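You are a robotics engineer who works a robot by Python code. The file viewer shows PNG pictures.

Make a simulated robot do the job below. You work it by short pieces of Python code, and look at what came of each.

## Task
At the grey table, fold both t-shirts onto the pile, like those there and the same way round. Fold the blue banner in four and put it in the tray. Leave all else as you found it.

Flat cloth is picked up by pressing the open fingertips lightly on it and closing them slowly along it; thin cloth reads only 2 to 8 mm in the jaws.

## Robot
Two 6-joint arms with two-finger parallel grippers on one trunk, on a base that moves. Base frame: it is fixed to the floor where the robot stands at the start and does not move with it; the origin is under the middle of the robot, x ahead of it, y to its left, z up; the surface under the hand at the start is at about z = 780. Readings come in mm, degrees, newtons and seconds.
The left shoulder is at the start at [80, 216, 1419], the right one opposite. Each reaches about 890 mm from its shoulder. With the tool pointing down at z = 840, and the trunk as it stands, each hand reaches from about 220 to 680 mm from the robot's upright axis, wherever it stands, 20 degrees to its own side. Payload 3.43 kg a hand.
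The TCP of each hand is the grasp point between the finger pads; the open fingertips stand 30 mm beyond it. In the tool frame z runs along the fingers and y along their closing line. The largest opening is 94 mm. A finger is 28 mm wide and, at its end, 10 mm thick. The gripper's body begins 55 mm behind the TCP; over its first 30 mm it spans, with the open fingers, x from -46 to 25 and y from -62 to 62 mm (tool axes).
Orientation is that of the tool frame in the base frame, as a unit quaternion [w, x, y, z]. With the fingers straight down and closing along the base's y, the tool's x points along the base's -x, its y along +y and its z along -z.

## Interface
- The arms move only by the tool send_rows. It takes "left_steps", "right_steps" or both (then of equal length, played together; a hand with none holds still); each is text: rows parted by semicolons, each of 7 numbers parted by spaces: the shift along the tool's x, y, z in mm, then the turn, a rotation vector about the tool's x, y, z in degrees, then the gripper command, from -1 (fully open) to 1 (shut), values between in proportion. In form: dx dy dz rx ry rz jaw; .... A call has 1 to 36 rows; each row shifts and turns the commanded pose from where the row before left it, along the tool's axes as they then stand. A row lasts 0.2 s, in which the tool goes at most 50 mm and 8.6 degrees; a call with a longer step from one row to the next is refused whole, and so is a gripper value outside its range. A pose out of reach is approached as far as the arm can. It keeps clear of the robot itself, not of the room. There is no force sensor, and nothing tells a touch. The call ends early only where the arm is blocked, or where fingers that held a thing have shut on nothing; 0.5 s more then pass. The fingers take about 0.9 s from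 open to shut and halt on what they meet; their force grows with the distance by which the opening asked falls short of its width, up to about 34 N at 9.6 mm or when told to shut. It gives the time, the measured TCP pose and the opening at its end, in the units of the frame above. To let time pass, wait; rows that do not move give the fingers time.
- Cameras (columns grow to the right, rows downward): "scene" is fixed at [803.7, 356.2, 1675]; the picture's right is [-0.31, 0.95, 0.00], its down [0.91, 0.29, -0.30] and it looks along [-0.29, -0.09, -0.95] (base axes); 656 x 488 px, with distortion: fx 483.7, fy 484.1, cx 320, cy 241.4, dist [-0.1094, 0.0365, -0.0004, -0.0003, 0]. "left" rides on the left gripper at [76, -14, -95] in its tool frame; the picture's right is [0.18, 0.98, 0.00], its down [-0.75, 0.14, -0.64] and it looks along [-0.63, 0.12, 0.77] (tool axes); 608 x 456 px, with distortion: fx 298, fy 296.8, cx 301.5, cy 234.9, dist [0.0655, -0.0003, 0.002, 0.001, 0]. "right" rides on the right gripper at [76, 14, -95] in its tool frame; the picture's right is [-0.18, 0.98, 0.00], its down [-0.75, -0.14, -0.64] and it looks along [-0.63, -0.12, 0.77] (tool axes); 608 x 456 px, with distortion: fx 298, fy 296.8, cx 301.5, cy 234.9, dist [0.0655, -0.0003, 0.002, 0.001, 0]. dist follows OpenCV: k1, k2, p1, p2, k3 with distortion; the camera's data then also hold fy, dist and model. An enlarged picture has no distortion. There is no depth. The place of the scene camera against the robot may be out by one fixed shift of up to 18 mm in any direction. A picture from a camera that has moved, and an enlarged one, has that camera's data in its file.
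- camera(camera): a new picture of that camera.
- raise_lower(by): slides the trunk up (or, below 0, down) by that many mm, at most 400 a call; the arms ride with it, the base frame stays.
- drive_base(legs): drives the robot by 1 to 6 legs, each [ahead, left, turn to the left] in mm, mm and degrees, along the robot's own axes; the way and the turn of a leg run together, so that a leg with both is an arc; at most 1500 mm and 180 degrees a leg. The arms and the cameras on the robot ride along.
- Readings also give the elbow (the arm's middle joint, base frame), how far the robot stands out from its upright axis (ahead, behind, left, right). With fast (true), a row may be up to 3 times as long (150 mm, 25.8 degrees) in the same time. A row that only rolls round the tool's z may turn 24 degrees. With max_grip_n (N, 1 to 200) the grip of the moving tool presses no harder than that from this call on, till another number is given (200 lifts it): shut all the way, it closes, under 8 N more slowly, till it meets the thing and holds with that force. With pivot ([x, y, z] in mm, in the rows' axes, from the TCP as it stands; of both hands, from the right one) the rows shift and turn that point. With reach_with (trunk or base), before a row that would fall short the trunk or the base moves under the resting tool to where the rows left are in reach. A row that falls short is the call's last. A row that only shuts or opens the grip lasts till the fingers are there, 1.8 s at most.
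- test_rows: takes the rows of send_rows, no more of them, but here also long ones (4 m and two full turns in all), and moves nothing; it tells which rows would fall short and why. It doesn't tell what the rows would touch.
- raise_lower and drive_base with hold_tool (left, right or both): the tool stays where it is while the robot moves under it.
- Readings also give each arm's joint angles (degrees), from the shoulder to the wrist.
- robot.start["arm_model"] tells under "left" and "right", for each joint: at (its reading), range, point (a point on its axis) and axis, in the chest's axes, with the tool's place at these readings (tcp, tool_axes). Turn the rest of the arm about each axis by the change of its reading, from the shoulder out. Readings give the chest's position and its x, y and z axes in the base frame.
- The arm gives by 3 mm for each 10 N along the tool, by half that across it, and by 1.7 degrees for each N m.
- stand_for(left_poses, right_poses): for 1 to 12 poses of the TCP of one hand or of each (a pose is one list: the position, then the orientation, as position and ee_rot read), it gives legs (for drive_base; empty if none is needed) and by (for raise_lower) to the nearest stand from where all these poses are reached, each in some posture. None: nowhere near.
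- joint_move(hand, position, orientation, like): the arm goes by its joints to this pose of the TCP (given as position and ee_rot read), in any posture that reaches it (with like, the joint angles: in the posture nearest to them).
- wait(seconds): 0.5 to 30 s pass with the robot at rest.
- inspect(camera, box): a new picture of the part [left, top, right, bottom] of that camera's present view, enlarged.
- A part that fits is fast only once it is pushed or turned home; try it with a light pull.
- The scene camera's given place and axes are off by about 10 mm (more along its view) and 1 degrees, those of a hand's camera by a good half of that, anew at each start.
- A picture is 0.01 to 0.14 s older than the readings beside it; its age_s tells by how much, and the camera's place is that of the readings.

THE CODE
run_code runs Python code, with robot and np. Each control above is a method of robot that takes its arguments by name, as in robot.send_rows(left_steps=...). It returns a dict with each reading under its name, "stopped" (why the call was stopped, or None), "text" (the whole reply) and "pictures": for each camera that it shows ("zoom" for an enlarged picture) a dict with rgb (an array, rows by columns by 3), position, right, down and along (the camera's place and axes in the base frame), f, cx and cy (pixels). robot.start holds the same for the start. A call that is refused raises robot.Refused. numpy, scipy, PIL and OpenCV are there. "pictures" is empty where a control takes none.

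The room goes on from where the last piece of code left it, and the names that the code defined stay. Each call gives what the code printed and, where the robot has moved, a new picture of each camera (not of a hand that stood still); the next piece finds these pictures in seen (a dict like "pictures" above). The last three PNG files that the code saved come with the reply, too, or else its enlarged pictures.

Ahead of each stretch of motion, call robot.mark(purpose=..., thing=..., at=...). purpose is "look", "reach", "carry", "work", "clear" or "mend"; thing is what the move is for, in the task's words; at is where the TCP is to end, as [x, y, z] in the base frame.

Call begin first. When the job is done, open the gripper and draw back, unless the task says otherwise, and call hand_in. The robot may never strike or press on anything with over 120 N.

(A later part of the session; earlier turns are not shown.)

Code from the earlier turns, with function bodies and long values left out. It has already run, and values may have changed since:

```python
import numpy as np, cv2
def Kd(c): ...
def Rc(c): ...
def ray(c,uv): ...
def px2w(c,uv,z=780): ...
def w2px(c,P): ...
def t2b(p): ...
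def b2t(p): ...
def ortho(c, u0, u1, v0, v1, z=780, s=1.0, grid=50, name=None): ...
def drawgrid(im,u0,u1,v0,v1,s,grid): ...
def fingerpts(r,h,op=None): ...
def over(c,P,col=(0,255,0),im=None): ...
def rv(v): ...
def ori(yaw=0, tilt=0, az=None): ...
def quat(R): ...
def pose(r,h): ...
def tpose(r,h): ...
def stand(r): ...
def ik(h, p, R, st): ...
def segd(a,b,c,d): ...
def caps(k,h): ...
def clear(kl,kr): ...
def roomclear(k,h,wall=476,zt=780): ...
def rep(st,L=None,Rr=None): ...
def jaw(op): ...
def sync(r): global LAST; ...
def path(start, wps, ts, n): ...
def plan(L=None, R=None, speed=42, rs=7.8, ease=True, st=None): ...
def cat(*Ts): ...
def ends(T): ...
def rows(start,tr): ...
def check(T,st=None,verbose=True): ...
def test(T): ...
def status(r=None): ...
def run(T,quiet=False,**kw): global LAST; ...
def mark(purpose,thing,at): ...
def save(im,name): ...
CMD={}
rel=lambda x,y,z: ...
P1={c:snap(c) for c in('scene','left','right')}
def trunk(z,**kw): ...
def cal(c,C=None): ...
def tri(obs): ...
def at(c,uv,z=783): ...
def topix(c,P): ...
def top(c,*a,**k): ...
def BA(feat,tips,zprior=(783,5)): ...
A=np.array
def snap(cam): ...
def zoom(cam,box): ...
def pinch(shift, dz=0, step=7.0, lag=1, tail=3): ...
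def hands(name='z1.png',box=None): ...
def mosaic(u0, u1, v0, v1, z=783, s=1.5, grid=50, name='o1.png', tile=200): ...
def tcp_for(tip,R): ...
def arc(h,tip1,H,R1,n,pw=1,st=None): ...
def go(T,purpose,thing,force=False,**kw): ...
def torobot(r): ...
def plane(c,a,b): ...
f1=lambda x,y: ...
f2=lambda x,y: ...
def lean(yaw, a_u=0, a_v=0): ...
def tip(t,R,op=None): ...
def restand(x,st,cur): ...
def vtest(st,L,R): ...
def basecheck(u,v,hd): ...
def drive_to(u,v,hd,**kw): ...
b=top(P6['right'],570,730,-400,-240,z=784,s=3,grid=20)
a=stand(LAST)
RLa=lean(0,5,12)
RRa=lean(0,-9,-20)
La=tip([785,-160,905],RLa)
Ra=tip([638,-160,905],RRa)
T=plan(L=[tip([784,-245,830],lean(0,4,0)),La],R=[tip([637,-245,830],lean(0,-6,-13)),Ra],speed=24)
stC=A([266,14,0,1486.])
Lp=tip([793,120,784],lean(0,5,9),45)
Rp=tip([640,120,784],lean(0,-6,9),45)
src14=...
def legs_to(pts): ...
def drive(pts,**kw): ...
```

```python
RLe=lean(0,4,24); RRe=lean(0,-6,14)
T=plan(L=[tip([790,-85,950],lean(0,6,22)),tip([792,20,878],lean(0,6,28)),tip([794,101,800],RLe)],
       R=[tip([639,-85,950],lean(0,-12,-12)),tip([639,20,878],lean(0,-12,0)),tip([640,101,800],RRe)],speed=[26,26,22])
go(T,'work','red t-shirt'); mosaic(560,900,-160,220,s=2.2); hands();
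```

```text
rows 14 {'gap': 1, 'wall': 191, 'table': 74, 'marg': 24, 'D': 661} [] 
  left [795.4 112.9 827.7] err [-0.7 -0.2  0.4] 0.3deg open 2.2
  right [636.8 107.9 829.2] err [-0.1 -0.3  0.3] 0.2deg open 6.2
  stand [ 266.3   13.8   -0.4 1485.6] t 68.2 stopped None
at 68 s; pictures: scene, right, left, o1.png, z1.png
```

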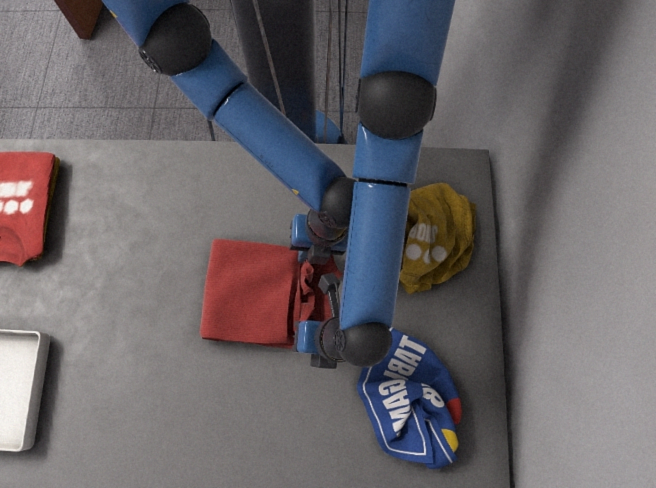

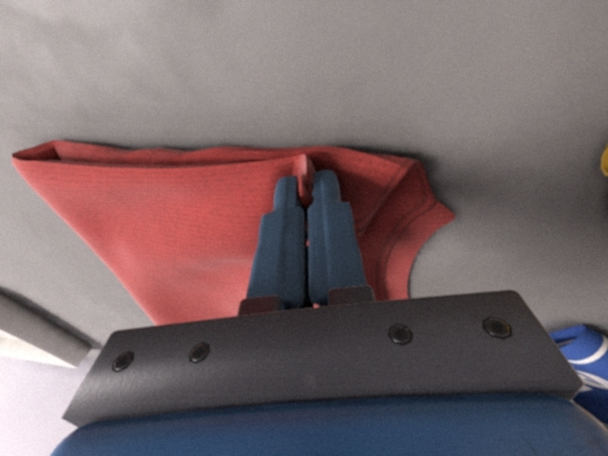

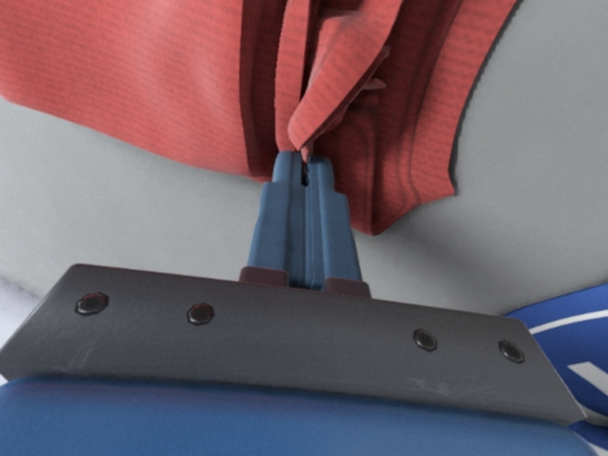

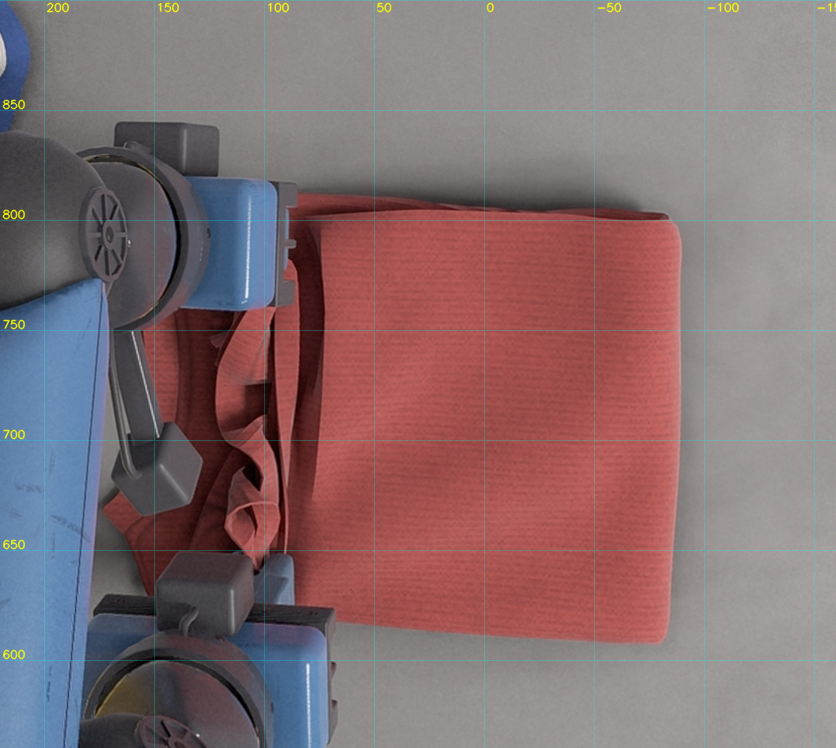

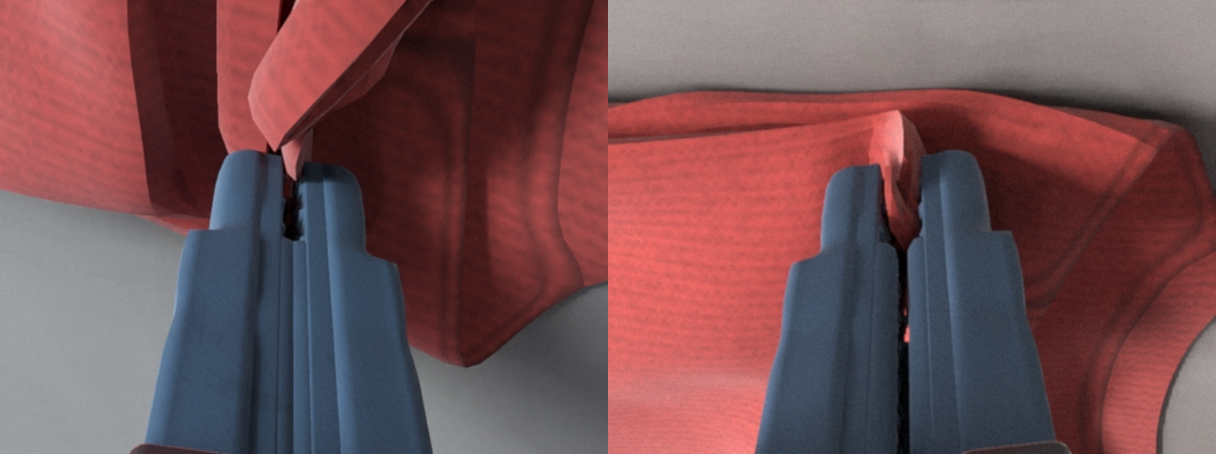

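```python
RLp=lean(0,5,9); RRp=lean(0,-6,9)
T=plan(L=[tip([794,108,797],RLe,0),tip([794,122,798],lean(0,5,17),22),tip([794,140,802],RLp,40)],
       R=[tip([641,108,797],RRe,0),tip([641,122,798],lean(0,-6,11),22),tip([641,140,802],RRp,40)],speed=[7,7,8],rs=4)
go(T,'work','red t-shirt'); mosaic(560,900,-160,220,s=2.2); 
P7={c:snap(c) for c in('left','right')}
a=top(P7['left'],700,860,40,200,z=786,s=3,grid=20); b=top(P7['right'],580,740,40,200,z=786,s=3,grid=20); save(np.hstack([a,b]),'o2.png')
```

```text
rows 6 {'gap': -11, 'wall': 192, 'table': 72, 'marg': 36, 'D': 663} [] 
right hand would fall short: row 3 (row 3: the arm would meet the other arm; short by 4.0 mm and 1.0 degrees; no clear posture reaches the last pose from here; it does with the base 0.0 mm ahead and 100.0 to the left; it does with the tool turned by [14.0, 4.0, 2.0] degrees about the base axes; with reach_with the robot looks for a place from which the rows are in reach)
Traceback (most recent call last):
  File "code43", line 5, in <module>
    go(T,'work','red t-shirt'); mosaic(560,900,-160,220,s=2.2);
    ~~^^^^^^^^^^^^^^^^^^^^^^^^
RuntimeError: not run
at 68 s; pictures: scene
```

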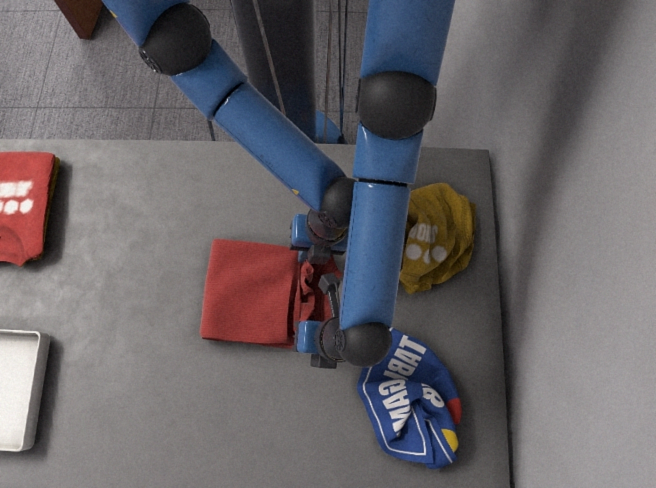

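```python
RLp=lean(0,6,11); RRp=lean(0,-8,7)
T=plan(L=[tip([794,108,797],lean(0,5,24),0),tip([794,122,798],lean(0,6,18),22),tip([794,138,802],RLp,40)],
       R=[tip([641,108,797],lean(0,-8,11),0),tip([641,122,798],lean(0,-9,8),22),tip([641,138,802],RRp,40)],speed=[7,7,8],rs=4)
go(T,'work','red t-shirt'); mosaic(560,900,-160,220,s=2.2); 
P7={c:snap(c) for c in('left','right')}
a=top(P7['left'],700,860,40,200,z=786,s=3,grid=20); b=top(P7['right'],580,740,40,200,z=786,s=3,grid=20); save(np.hstack([a,b]),'o2.png')
```

```text
rows 5 {'gap': 0, 'wall': 192, 'table': 71, 'marg': 37, 'D': 666} [] 
right hand would fall short: row 5 (row 5: the arm would meet the other arm; short by 6.0 mm and 1.0 degrees; no clear posture reaches the last pose from here; it does with the base 0.0 mm ahead and 100.0 to the left; it does with the tool turned by [7.0, 13.0, 0.0] degrees about the base axes; with reach_with the robot looks for a place from which the rows are in reach)
Traceback (most recent call last):
  File "code44", line 5, in <module>
    go(T,'work','red t-shirt'); mosaic(560,900,-160,220,s=2.2);
    ~~^^^^^^^^^^^^^^^^^^^^^^^^
RuntimeError: not run
at 68 s; pictures: scene
```

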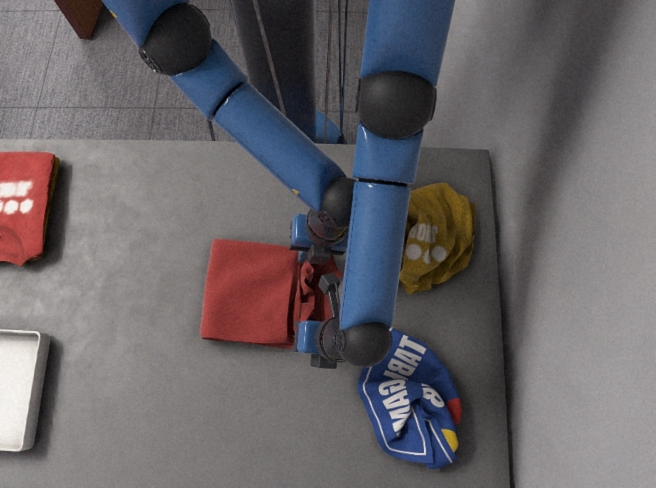

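```python
def gap(st,L,R): 
    a,b=ik('left',L[0],L[1],st),ik('right',R[0],R[1],st); return round(clear(a,b)),round(a['D']),round(b['D']),round(b['J'][0])
for st in (stand(LAST),[266,14,0,1503],[266,55,0,1486],[266,55,0,1498]):
    print(np.round(st))
    for al,ar,vl,vr in[(5,-6,9,9),(6,-8,11,7),(8,-6,11,7),(8,-5,12,6),(9,-5,9,9),(7,-4,12,4)]:
        print('  ',al,ar,vl,vr,[gap(st,tip([795,v,zz],lean(0,al,vl)),tip([641,v,zz],lean(0,ar,vr))) for v,zz in((126,797),(126,785),(103,783))])
```

```text
[ 266.   14.   -0. 1486.]
   5 -6 9 9 [(-4, 658, 645, 54), (7, 666, 654, 54), (14, 670, 643, 52)]
   6 -8 11 7 [(7, 661, 637, 54), (19, 670, 646, 54), (27, 673, 635, 52)]
   8 -6 11 7 [(11, 668, 640, 53), (26, 676, 649, 53), (34, 680, 638, 51)]
   8 -5 12 6 [(11, 668, 639, 52), (24, 676, 648, 52), (33, 680, 637, 50)]
   9 -5 9 9 [(12, 671, 647, 53), (29, 679, 655, 53), (38, 683, 644, 51)]
   7 -4 12 4 [(8, 665, 636, 51), (18, 673, 644, 51), (26, 677, 634, 49)]
[ 266   14    0 1503]
   5 -6 9 9 [(14, 671, 657, 53), (29, 680, 666, 53), (31, 684, 655, 52)]
   6 -8 11 7 [(27, 675, 649, 54), (36, 683, 658, 54), (36, 687, 647, 52)]
   8 -6 11 7 [(36, 681, 652, 53), (37, 690, 661, 53), (37, 693, 650, 51)]
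   8 -5 12 6 [(35, 681, 651, 52), (35, 690, 659, 52), (35, 693, 649, 50)]
   9 -5 9 9 [(38, 684, 658, 53), (38, 693, 667, 53), (38, 697, 656, 51)]
   7 -4 12 4 [(26, 678, 647, 51), (30, 687, 656, 51), (30, 690, 646, 49)]
[ 266   55    0 1486]
   5 -6 9 9 [(7, 665, 623, 50), (18, 673, 631, 50), (28, 679, 622, 48)]
   6 -8 11 7 [(19, 668, 615, 50), (32, 676, 624, 50), (36, 681, 614, 48)]
   8 -6 11 7 [(24, 674, 618, 49), (37, 682, 627, 49), (37, 688, 617, 47)]
   8 -5 12 6 [(24, 674, 617, 49), (35, 682, 626, 49), (35, 687, 616, 46)]
   9 -5 9 9 [(26, 678, 624, 50), (38, 686, 633, 50), (38, 691, 623, 48)]
   7 -4 12 4 [(19, 671, 614, 47), (30, 679, 623, 47), (30, 684, 613, 45)]
[ 266   55    0 1498]
   5 -6 9 9 [(18, 673, 631, 50), (31, 682, 640, 50), (31, 687, 631, 48)]
   6 -8 11 7 [(32, 676, 624, 50), (36, 684, 633, 50), (36, 690, 623, 48)]
   8 -6 11 7 [(37, 682, 627, 49), (37, 691, 636, 49), (37, 696, 626, 47)]
   8 -5 12 6 [(35, 682, 626, 49), (35, 691, 635, 49), (35, 696, 625, 46)]
   9 -5 9 9 [(38, 686, 633, 50), (38, 694, 642, 50), (38, 700, 632, 48)]
   7 -4 12 4 [(30, 679, 623, 47), (30, 688, 632, 47), (30, 693, 623, 45)]
at 68 s; pictures: none, as the robot has not moved
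```

```python
RLp=lean(0,7.5,12); RRp=lean(0,-7,5)
T=plan(L=[tip([795,108,797],lean(0,6,24),0),tip([795,119,798],lean(0,7,18),22),tip([795,129,799],RLp,48)],
       R=[tip([641,108,797],lean(0,-8,10),0),tip([641,119,798],lean(0,-8,6),22),tip([641,129,799],RRp,48)],speed=[7,6,6],rs=4)
go(T,'work','red t-shirt'); mosaic(560,900,-160,220,s=2.2); 
P7={c:snap(c) for c in('left','right')}
a=top(P7['left'],700,860,40,200,z=786,s=3,grid=20); b=top(P7['right'],580,740,40,200,z=786,s=3,grid=20); save(np.hstack([a,b]),'o2.png')
```

```text
rows 5 {'gap': 12, 'wall': 192, 'table': 71, 'marg': 34, 'D': 669} [] 
  left [798.7 134.9 829. ] err [-0.2 -0.3  0.9] 0.4deg open 47.8
  right [636.9 132.  828.5] err [-0.5  0.4 -0.2] 0.4deg open 48.4
  stand [ 266.8   14.4   -0.4 1485.6] t 70.0 stopped None
at 72 s; pictures: scene, right, left, o1.png, o2.png
```

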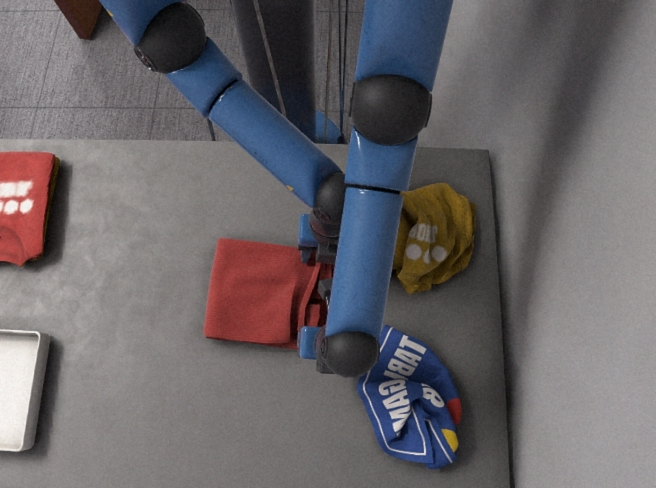

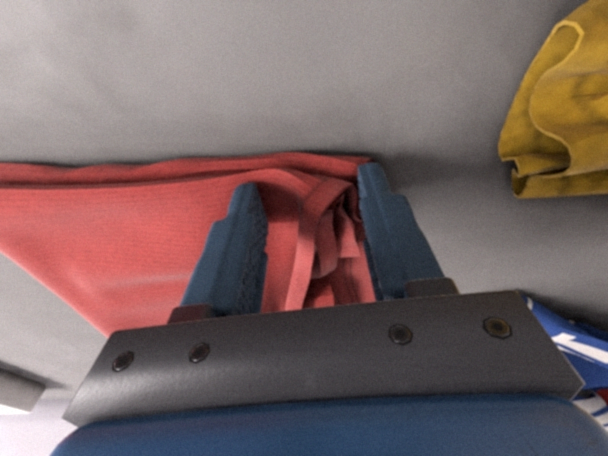

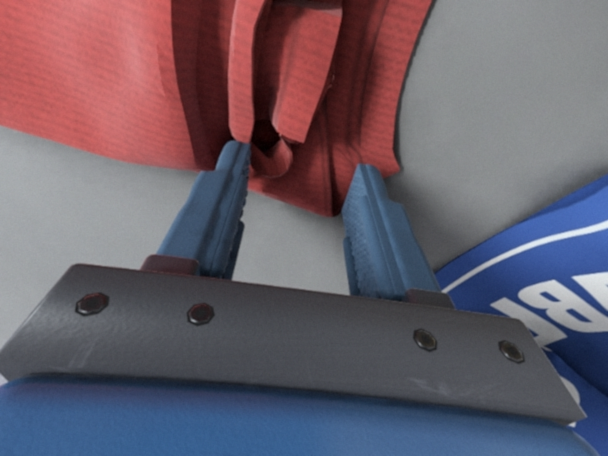

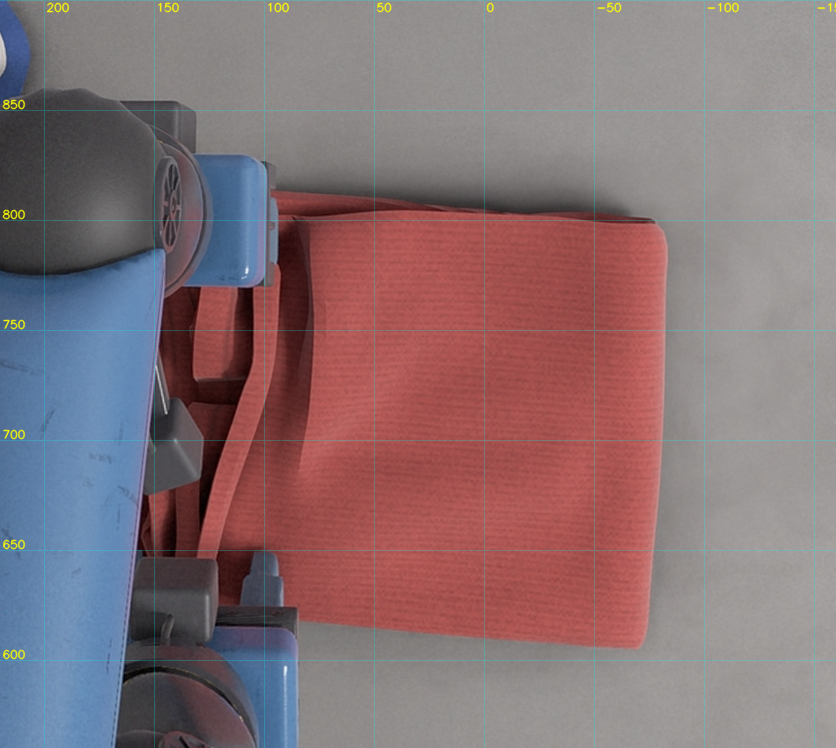

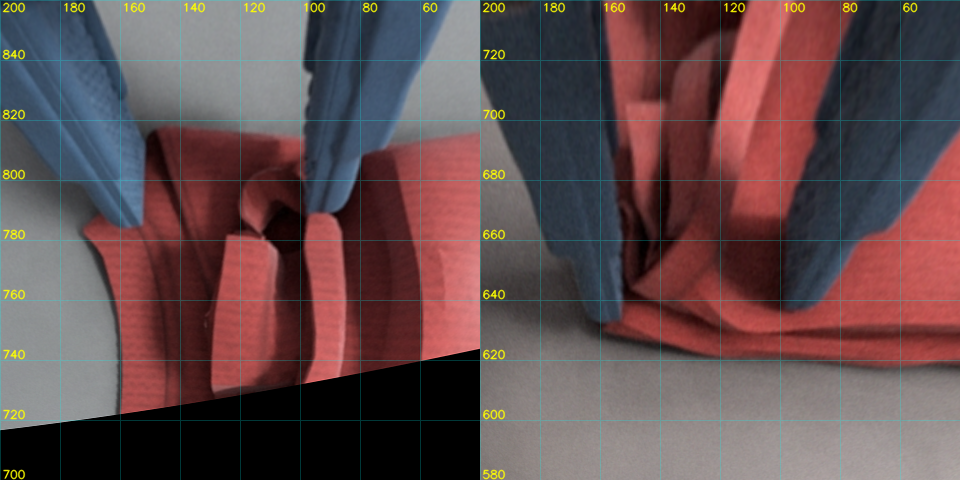

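```python
RLq=lean(0,5,-8); RRq=lean(0,-7,-8)
T=plan(L=[tip([793,140,793],lean(0,7,3),44),tip([793,163,793],lean(0,7,3),44),tip([792,140,850],lean(0,8,8),48),tip([788,0,860],lean(0,7,0),52),tip([783,-60,822],RLq,52)],
       R=[tip([638,126,815],lean(0,-9,0),48),tip([634,105,840],lean(0,-12,-6),48),tip([630,60,850],lean(0,-12,-10),50),tip([626,-30,850],lean(0,-10,-10),52),tip([625,-52,822],RRq,52)],speed=[7,10,28,40,26],rs=5)
go(T,'reach','red t-shirt'); mosaic(560,900,-160,220,s=2.2); 
P7={c:snap(c) for c in('left','right')}
a=top(P7['left'],700,860,-140,20,z=790,s=3,grid=20); b=top(P7['right'],580,740,-140,20,z=790,s=3,grid=20); save(np.hstack([a,b]),'o2.png')
```

```text
rows 15 {'gap': 8, 'wall': 192, 'table': 90, 'marg': 11, 'D': 706} [(13, 'left', [-32, 47, 13, -1, -68, 34], 685), (14, 'left', [-35, 46, 13, -4, -68, 37], 706)] 
left hand would fall short: row 15 (row 15: the arm is stretched; short by 25.0 mm and 3.0 degrees; the last pose is in reach with the trunk moved by -150.0 mm; with reach_with the robot looks for a place from which the rows are in reach)
Traceback (most recent call last):
  File "code47", line 5, in <module>
    go(T,'reach','red t-shirt'); mosaic(560,900,-160,220,s=2.2);
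    ~~^^^^^^^^^^^^^^^^^^^^^^^^^
RuntimeError: not run
at 75 s; pictures: scene
```

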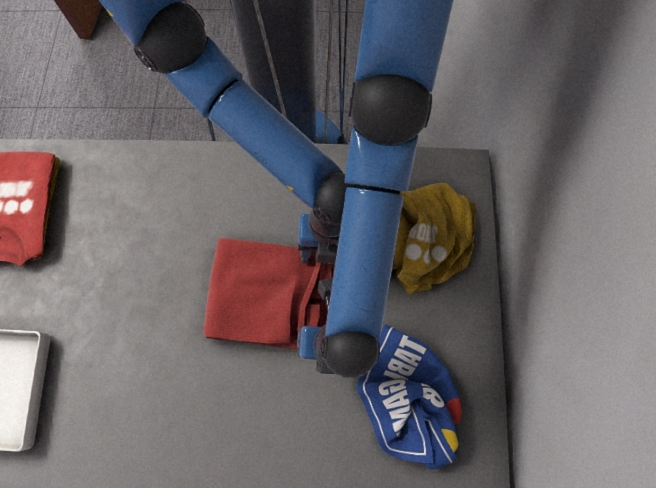

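```python
status()
RLq=lean(0,6,-8); RRq=lean(0,-7,-8)
stF=A([266,-160,0,1485.6])
for zz in(784,800,830): print(zz,gap(stF,tip([783,-60,zz],RLq),tip([625,-52,zz],RRq)))
dv=14.4+160
T=plan(L=[tip([793,140,793],lean(0,7,3),44),tip([793,163,793],lean(0,7,3),44),tip([790,150,825],lean(0,8,3),48),tip([785,-60+dv,832],lean(0,8,-4),52)],
       R=[tip([638,126,812],lean(0,-9,0),48),tip([632,120,828],lean(0,-11,-5),48),tip([626,119,832],lean(0,-11,-7),50),tip([622,-52+dv,832],lean(0,-10,-8),52)],speed=[7,10,20,24],rs=5)
go(T,'clear','red t-shirt')
mark('reach','red t-shirt',[785,-62,862]); drive([[266,-160,0]])
mosaic(560,900,-160,220,s=2.2); 
P7={c:snap(c) for c in('left','right')}
a=top(P7['left'],700,860,-140,20,z=790,s=3,grid=20); b=top(P7['right'],580,740,-140,20,z=790,s=3,grid=20); save(np.hstack([a,b]),'o2.png')
```

```text
  left [798.7 134.9 829. ] err [-0.2 -0.3  0.9] 0.4deg open 47.8
  right [636.9 132.  828.5] err [-0.5  0.4 -0.2] 0.4deg open 48.4
  stand [ 266.8   14.4   -0.4 1485.6] t 70.0 stopped None
784 (31, 676, 608, 49)
800 (15, 664, 595, 49)
830 (-7, 644, 573, 49)
rows 8 {'gap': 9, 'wall': 192, 'table': 90, 'marg': 30, 'D': 665} [] 
  left [788.1 112.6 861.6] err [-1.1  0.2 -0. ] 0.1deg open 52.8
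  right [616.  118.7 861. ] err [-0.8  0.4 -0.3] 0.2deg open 51.4
  stand [ 266.6   15.    -0.4 1485.6] t 80.7 stopped None
{'stay': 8, 'leg': 115, 'wall': 180}
  left [787.2 -57.8 862. ] err [0. 0. 0.] 0.0deg open 52.8
  right [614.7 -52.6 861.2] err [0. 0. 0.] 0.0deg open 51.4
  stand [ 266.  -159.6   -0.  1485.6] t 82.9 stopped None
at 83 s; pictures: scene, right, left, o1.png, o2.png
```

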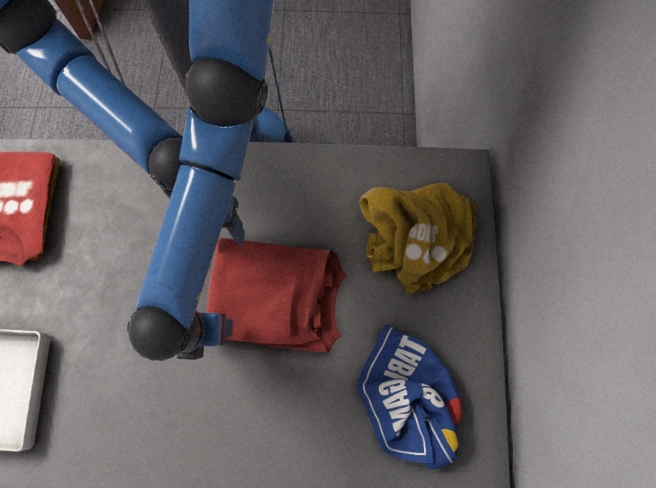

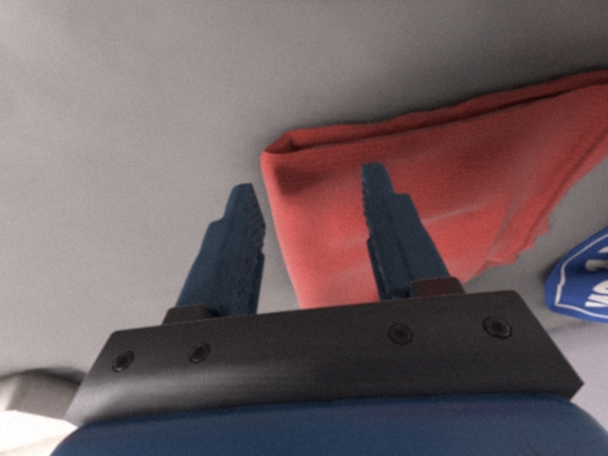

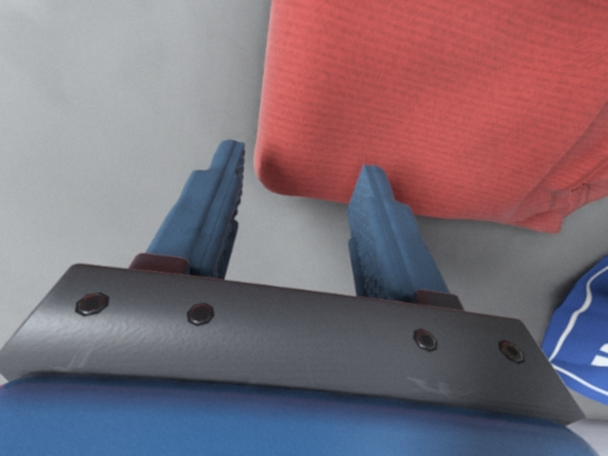

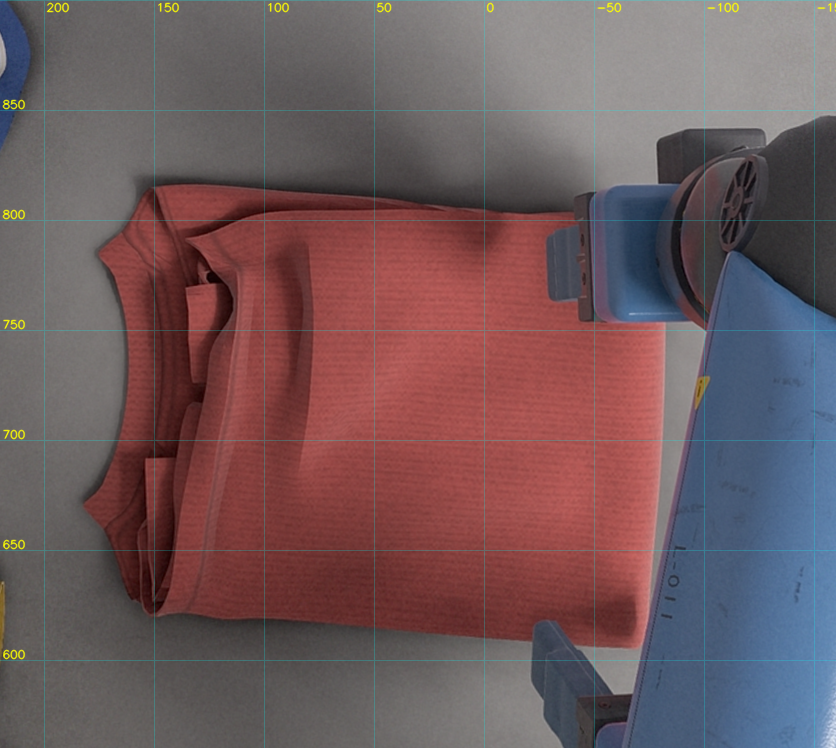

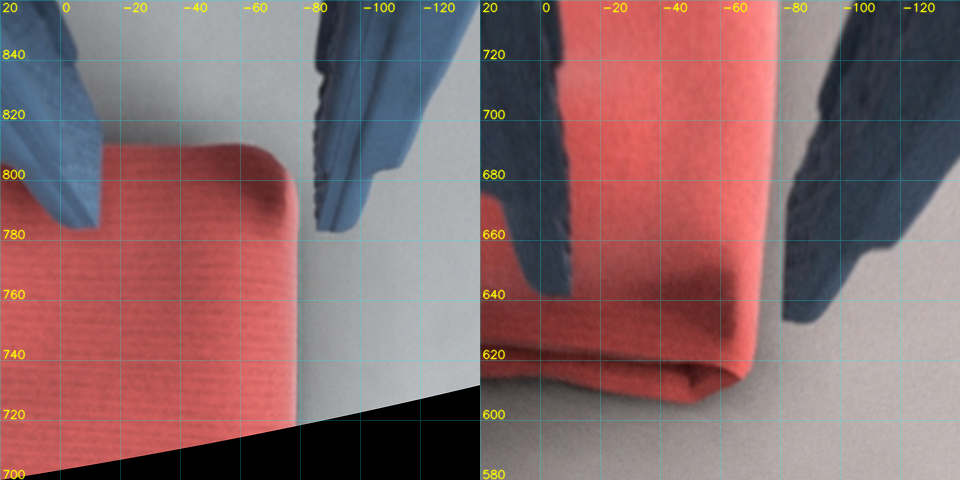

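```python
RLq=lean(0,5,-8); RRq=lean(0,-6,-8)
T=plan(L=[tip([783,-64,803],lean(0,6.5,-8),49),tip([782,-64,783.3],RLq,49)],R=[tip([628,-56,803],lean(0,-8,-8),49),tip([630,-56,783.3],RRq,49)],speed=[14,7])
go(T,'reach','red t-shirt')
mark('work','red t-shirt',[784,-48,813])
r=run(pinch(dict(left=[0,19,0],right=[0,19,0]),lag=-0.3,dz=0)); hands(); mosaic(560,900,-160,220,s=2,name='o2.png');
```

```text
rows 6 {'gap': 12, 'wall': 365, 'table': 78, 'marg': 31, 'D': 673} [] 
  left [784.7 -66.6 815.6] err [0.1 1.5 2.7] 0.1deg open 49.5
  right [627.  -58.9 815.6] err [0.1 1.3 2.8] 0.2deg open 48.6
  stand [ 264.2 -157.4   -0.  1485.8] t 84.5 stopped None
  left [784.5 -49.5 816.2] err [-0.1 -0.3  3.3] 0.1deg open 8.7
  right [627.4 -39.7 817.1] err [0.5 1.4 4.3] 0.2deg open 8.2
  stand [ 264.1 -158.6   -0.  1485.6] t 86.6 stopped None
at 87 s; pictures: scene, right, left, z1.png, o2.png
```

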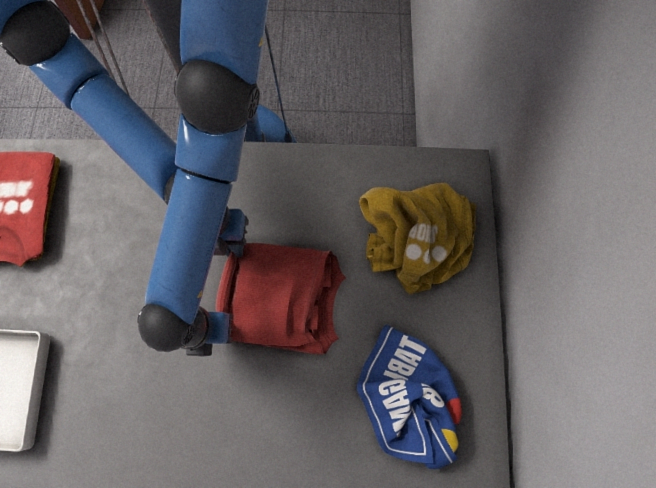

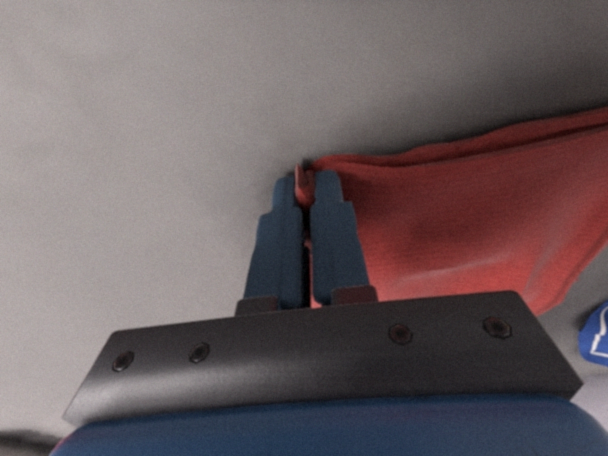

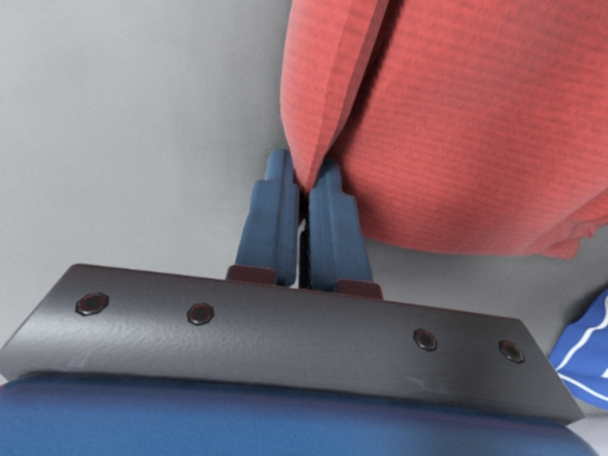

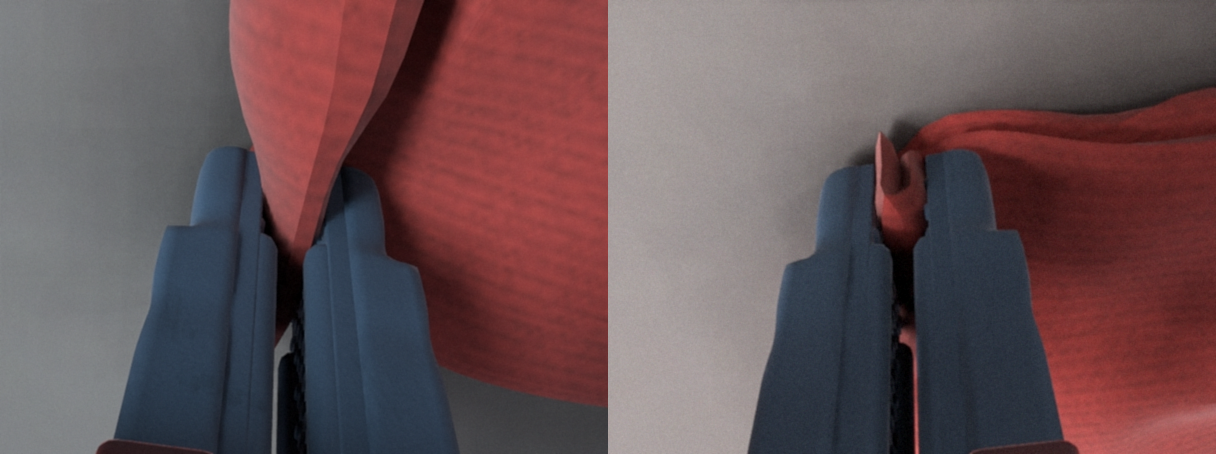

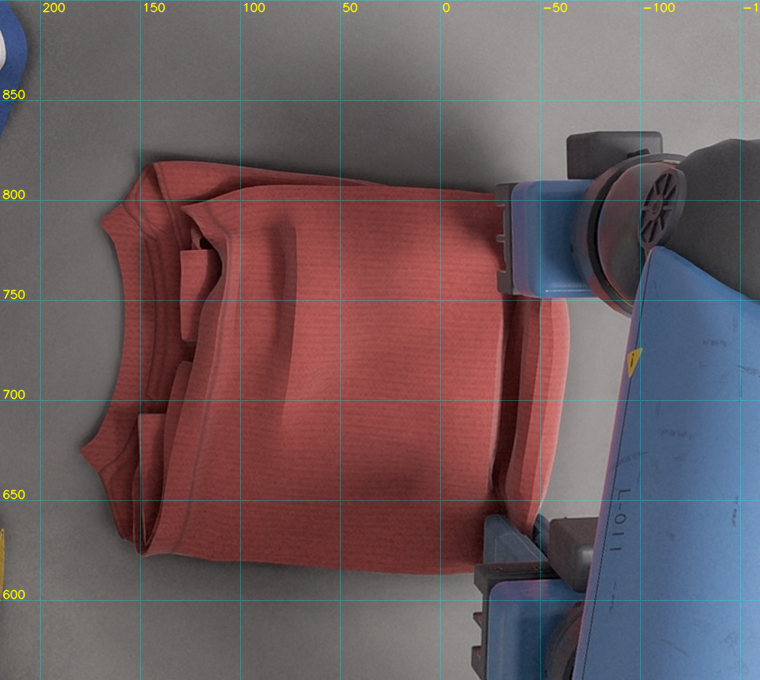

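```python
src15=r'''
def pair(c,psi,d,l=(0,0),r=(0,0),yo=0,op=None,yl=None):
    Q=rv([0,0,psi]); c=np.array(c,float)
    return tip(c+Q@[d,0,0],Q@lean(yo if yl is None else yl,*l),op),tip(c-Q@[d,0,0],Q@lean(yo,*r),op)
def plan2(ps,**k): return plan(L=[p[0] for p in ps],R=[p[1] for p in ps],**k)
'''
open('u.py','a').write(src15); exec(src15)
ps=[pair([706,-38,845],3,76,(8,6),(-10,-13),3.4),pair([725,-60,935],28,76,(8,20),(-9,0),2),pair([800,-120,1025],64,76,(4,32),(-4,24),1),pair([905,-165,1062],93,76,(0,38),(0,38),0)]
T=plan2(ps,speed=[22,30,34,30],rs=7)
stP=A([100,-505,0,1485.6]); print(legs_to([stP[:3]]))
for c,a in(([740,-510,1030],38),([600,-513,910],36),([480,-516,832],35)):
    p=pair(c,93,76,(0,a),(0,a)); rep(stP,p[0][:2],p[1][:2])
print(at(P1['scene'],(88,38),0))
go(T,'carry','red t-shirt'); hands();
```

```text
([[-164.06828169087126, -346.45530832779485, 0.006642799575734083]], {'stay': 44, 'leg': 33, 'wall': 388})
 l: ok D516 J[-20  15  95 -15 -74 113] Ez1144 room[710 281] r: ok D515 J[ 17  15  95   9 -72  76] Ez1144 room[1013  281] gap 4
 l: ok D500 J[-29  -6  99 -21 -63 127] Ez1121 room[710 165] r: ok D496 J[ 23  -7 100  14 -59  66] Ez1121 room[1016  165] gap 4
 l: ok D513 J[-44 -18  95 -31 -56 150] Ez1129 room[657  91] r: ok D506 J[ 36 -20  97  24 -49  46] Ez1133 room[1019   89] gap 4
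[-489.7 -923.     0. ]
rows 18 {'gap': 4, 'wall': 363, 'table': 96, 'marg': 13, 'D': 654} [] 
  left [ 882.1  -87.7 1085.9] err [-0.5  2.4  0.3] 0.3deg open 7.7
  right [ 890.8 -240.8 1085.7] err [0.2 1.1 0.1] 0.2deg open 7.0
  stand [ 265.7 -157.    -0.  1485.6] t 90.8 stopped None
at 91 s; pictures: scene, right, left, z1.png
```

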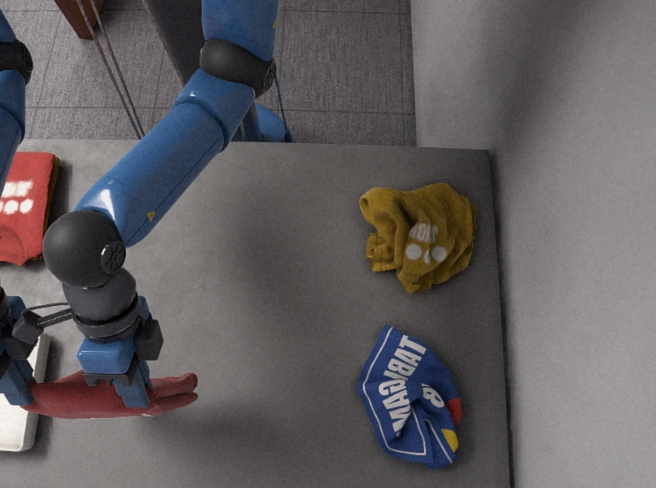

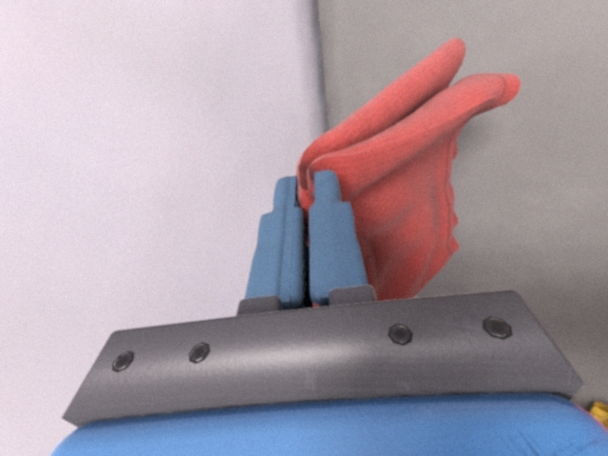

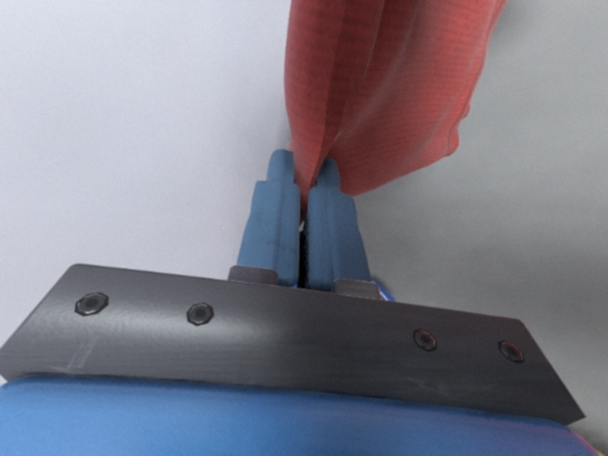

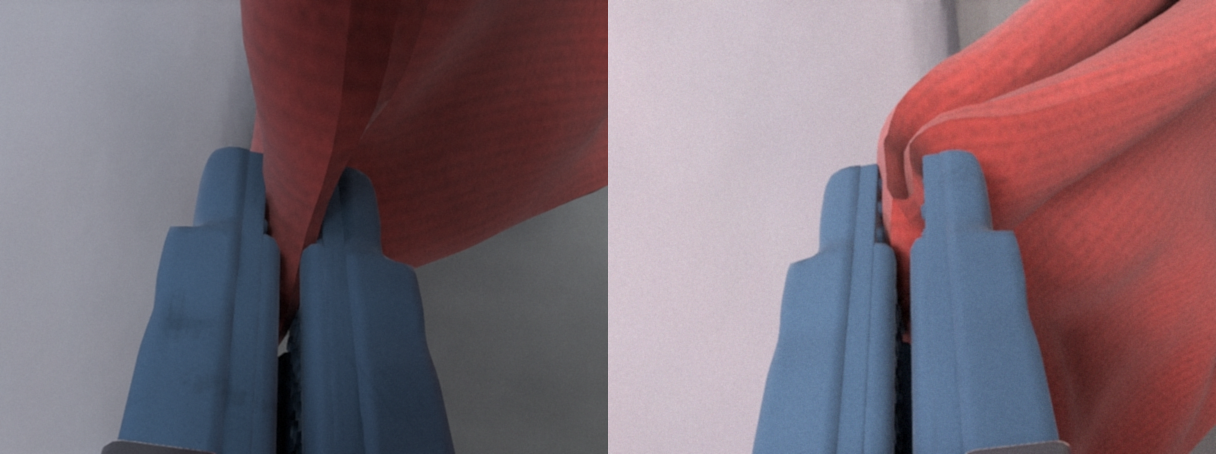

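```python
mark('carry','red t-shirt',[720,-435,1086]); drive([[160,-300,0],[100,-505,0]])
P8={c:snap(c) for c in('scene','left','right')}
zz_=zoom('right',[300,0,608,300]); save(zz_,'z1.png')
```

```text
{'stay': 30, 'leg': 58, 'wall': 346}
  left [ 714.9 -437.  1086.1] err [0. 0. 0.] 0.0deg open 7.7
  right [ 723.1 -589.5 1085.5] err [0. 0. 0.] 0.0deg open 7.0
  stand [  98.3 -505.8   -0.1 1485.6] t 94.7 stopped None
at 95 s; pictures: scene, right, left, z1.png
```

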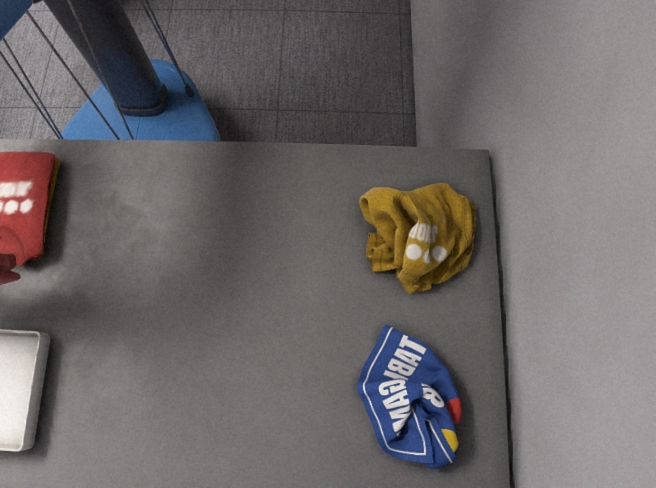

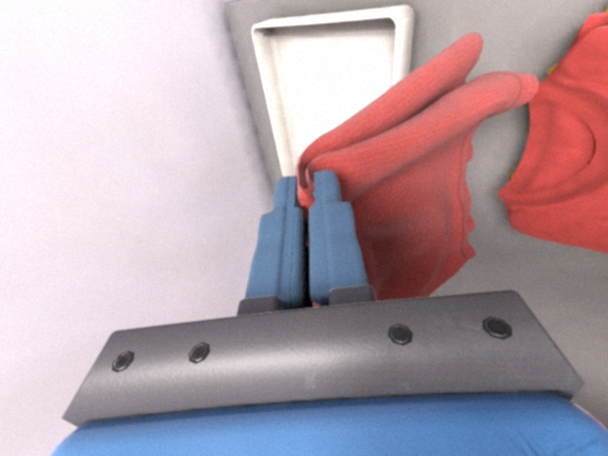

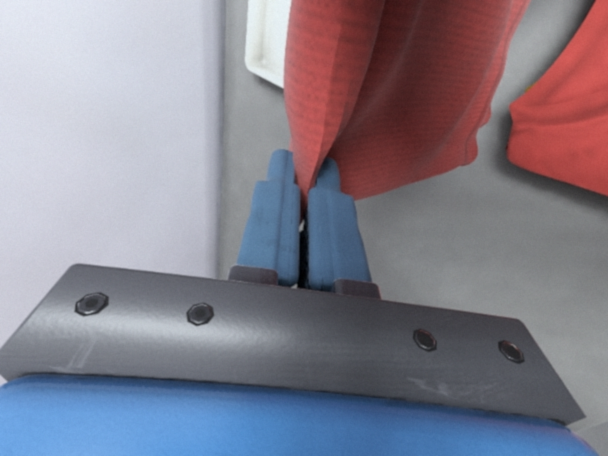

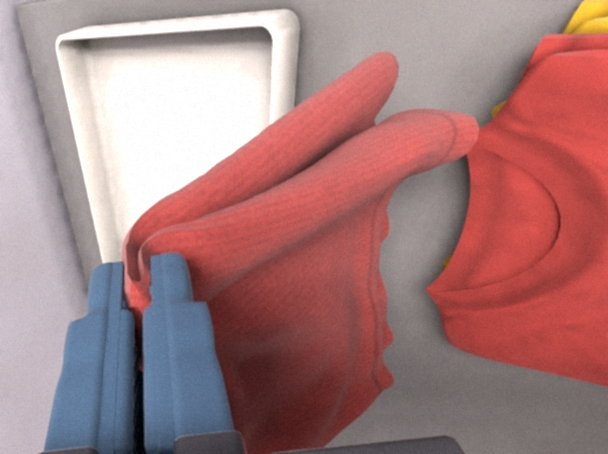

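```python
ps=[pair(c,93,76.3,(0,a),(0,a)) for c,a in(([735,-511,1008],38),([662,-512,985],38),([590,-513,918],37),([525,-514,862],36),([492,-515,842],36))]
T=plan2(ps,speed=[24,22,24,22,14])
go(T,'carry','red t-shirt')
P9={c:snap(c) for c in('scene','left','right')}
a=mosaic(380,760,-640,-340,z=830,s=1.8,name=None); b=top(P9['right'],380,760,-640,-340,z=830,s=1.8); save(np.hstack([a,b]),'o1.png')
```

```text
rows 17 {'gap': 5, 'wall': 662, 'table': 97, 'marg': 25, 'D': 524} [] 
  left [ 469.4 -438.8  866.2] err [-1.   0.9 -0.1] 0.3deg open 7.7
  right [ 479.  -590.1  866.6] err [0.7 2.  0.3] 0.2deg open 7.0
  stand [  98.7 -503.4   -0.1 1485.6] t 102.2 stopped None
at 103 s; pictures: scene, right, left, o1.png
```

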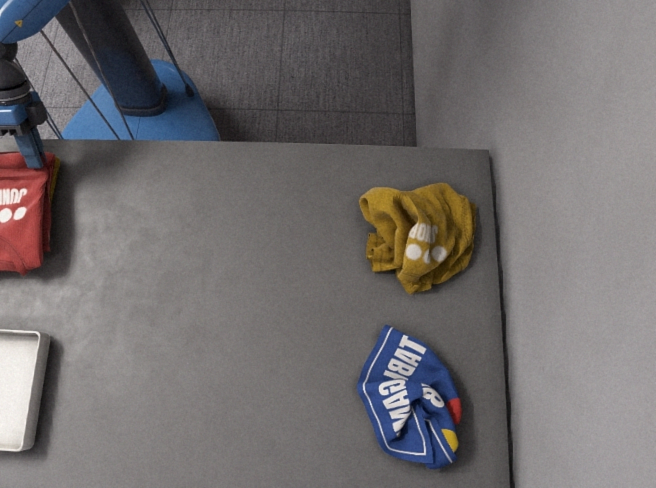

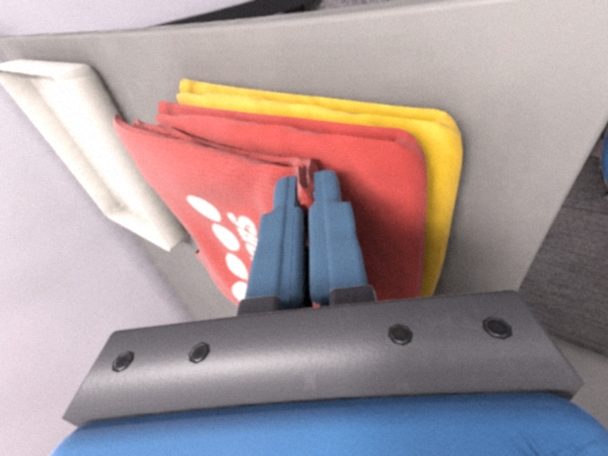

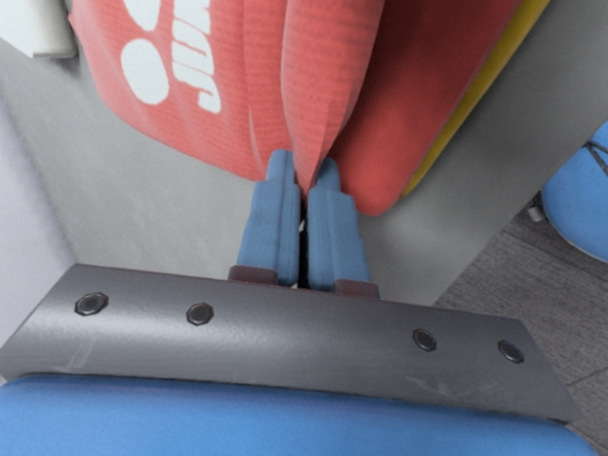

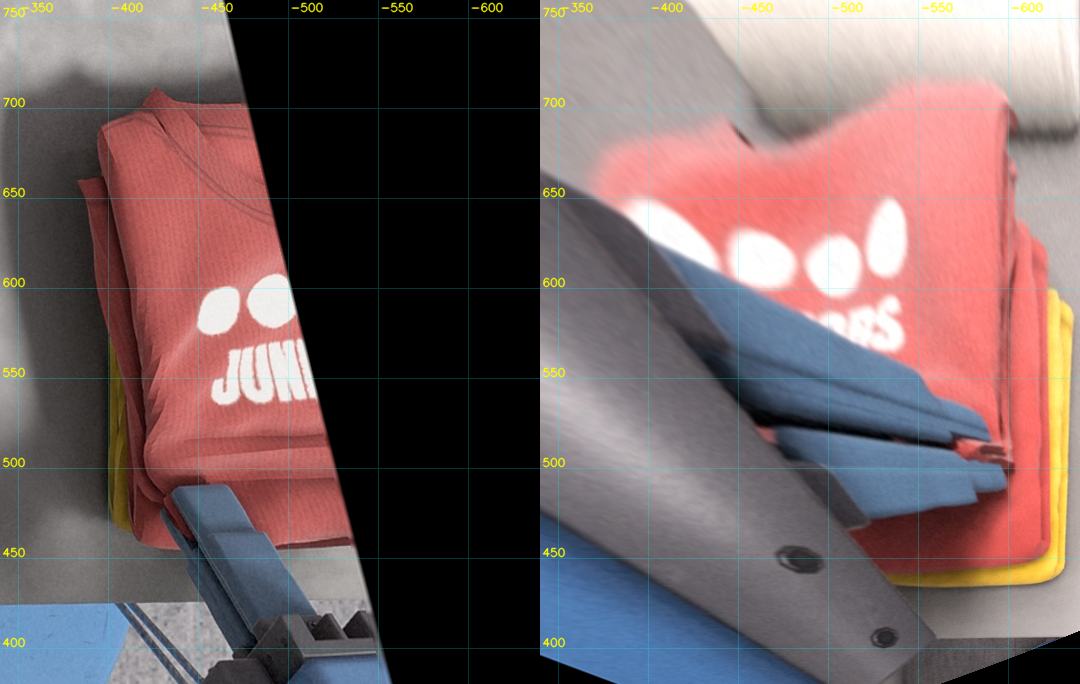

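```python
ps=[pair([478,-519,835],88,76.3,(0,44),(0,44),op=0)]
T=plan2(ps,speed=5,rs=2.5); go(T,'carry','red t-shirt')
P9={c:snap(c) for c in('scene','left','right')}
a=mosaic(380,760,-640,-340,z=830,s=1.8,name=None); b=top(P9['right'],380,760,-640,-340,z=830,s=1.8); save(np.hstack([a,b]),'o1.png')
```

```text
rows 6 {'gap': 5, 'wall': 644, 'table': 78, 'marg': 15, 'D': 523} [] 
  left [ 459.2 -440.3  857.3] err [-0.6  1.7  0.7] 0.3deg open 7.7
  right [ 454.7 -592.   857.2] err [0.2 2.5 0.6] 0.2deg open 7.2
  stand [  98.7 -503.1   -0.1 1485.6] t 108.1 stopped None
at 108 s; pictures: scene, right, left, o1.png
```

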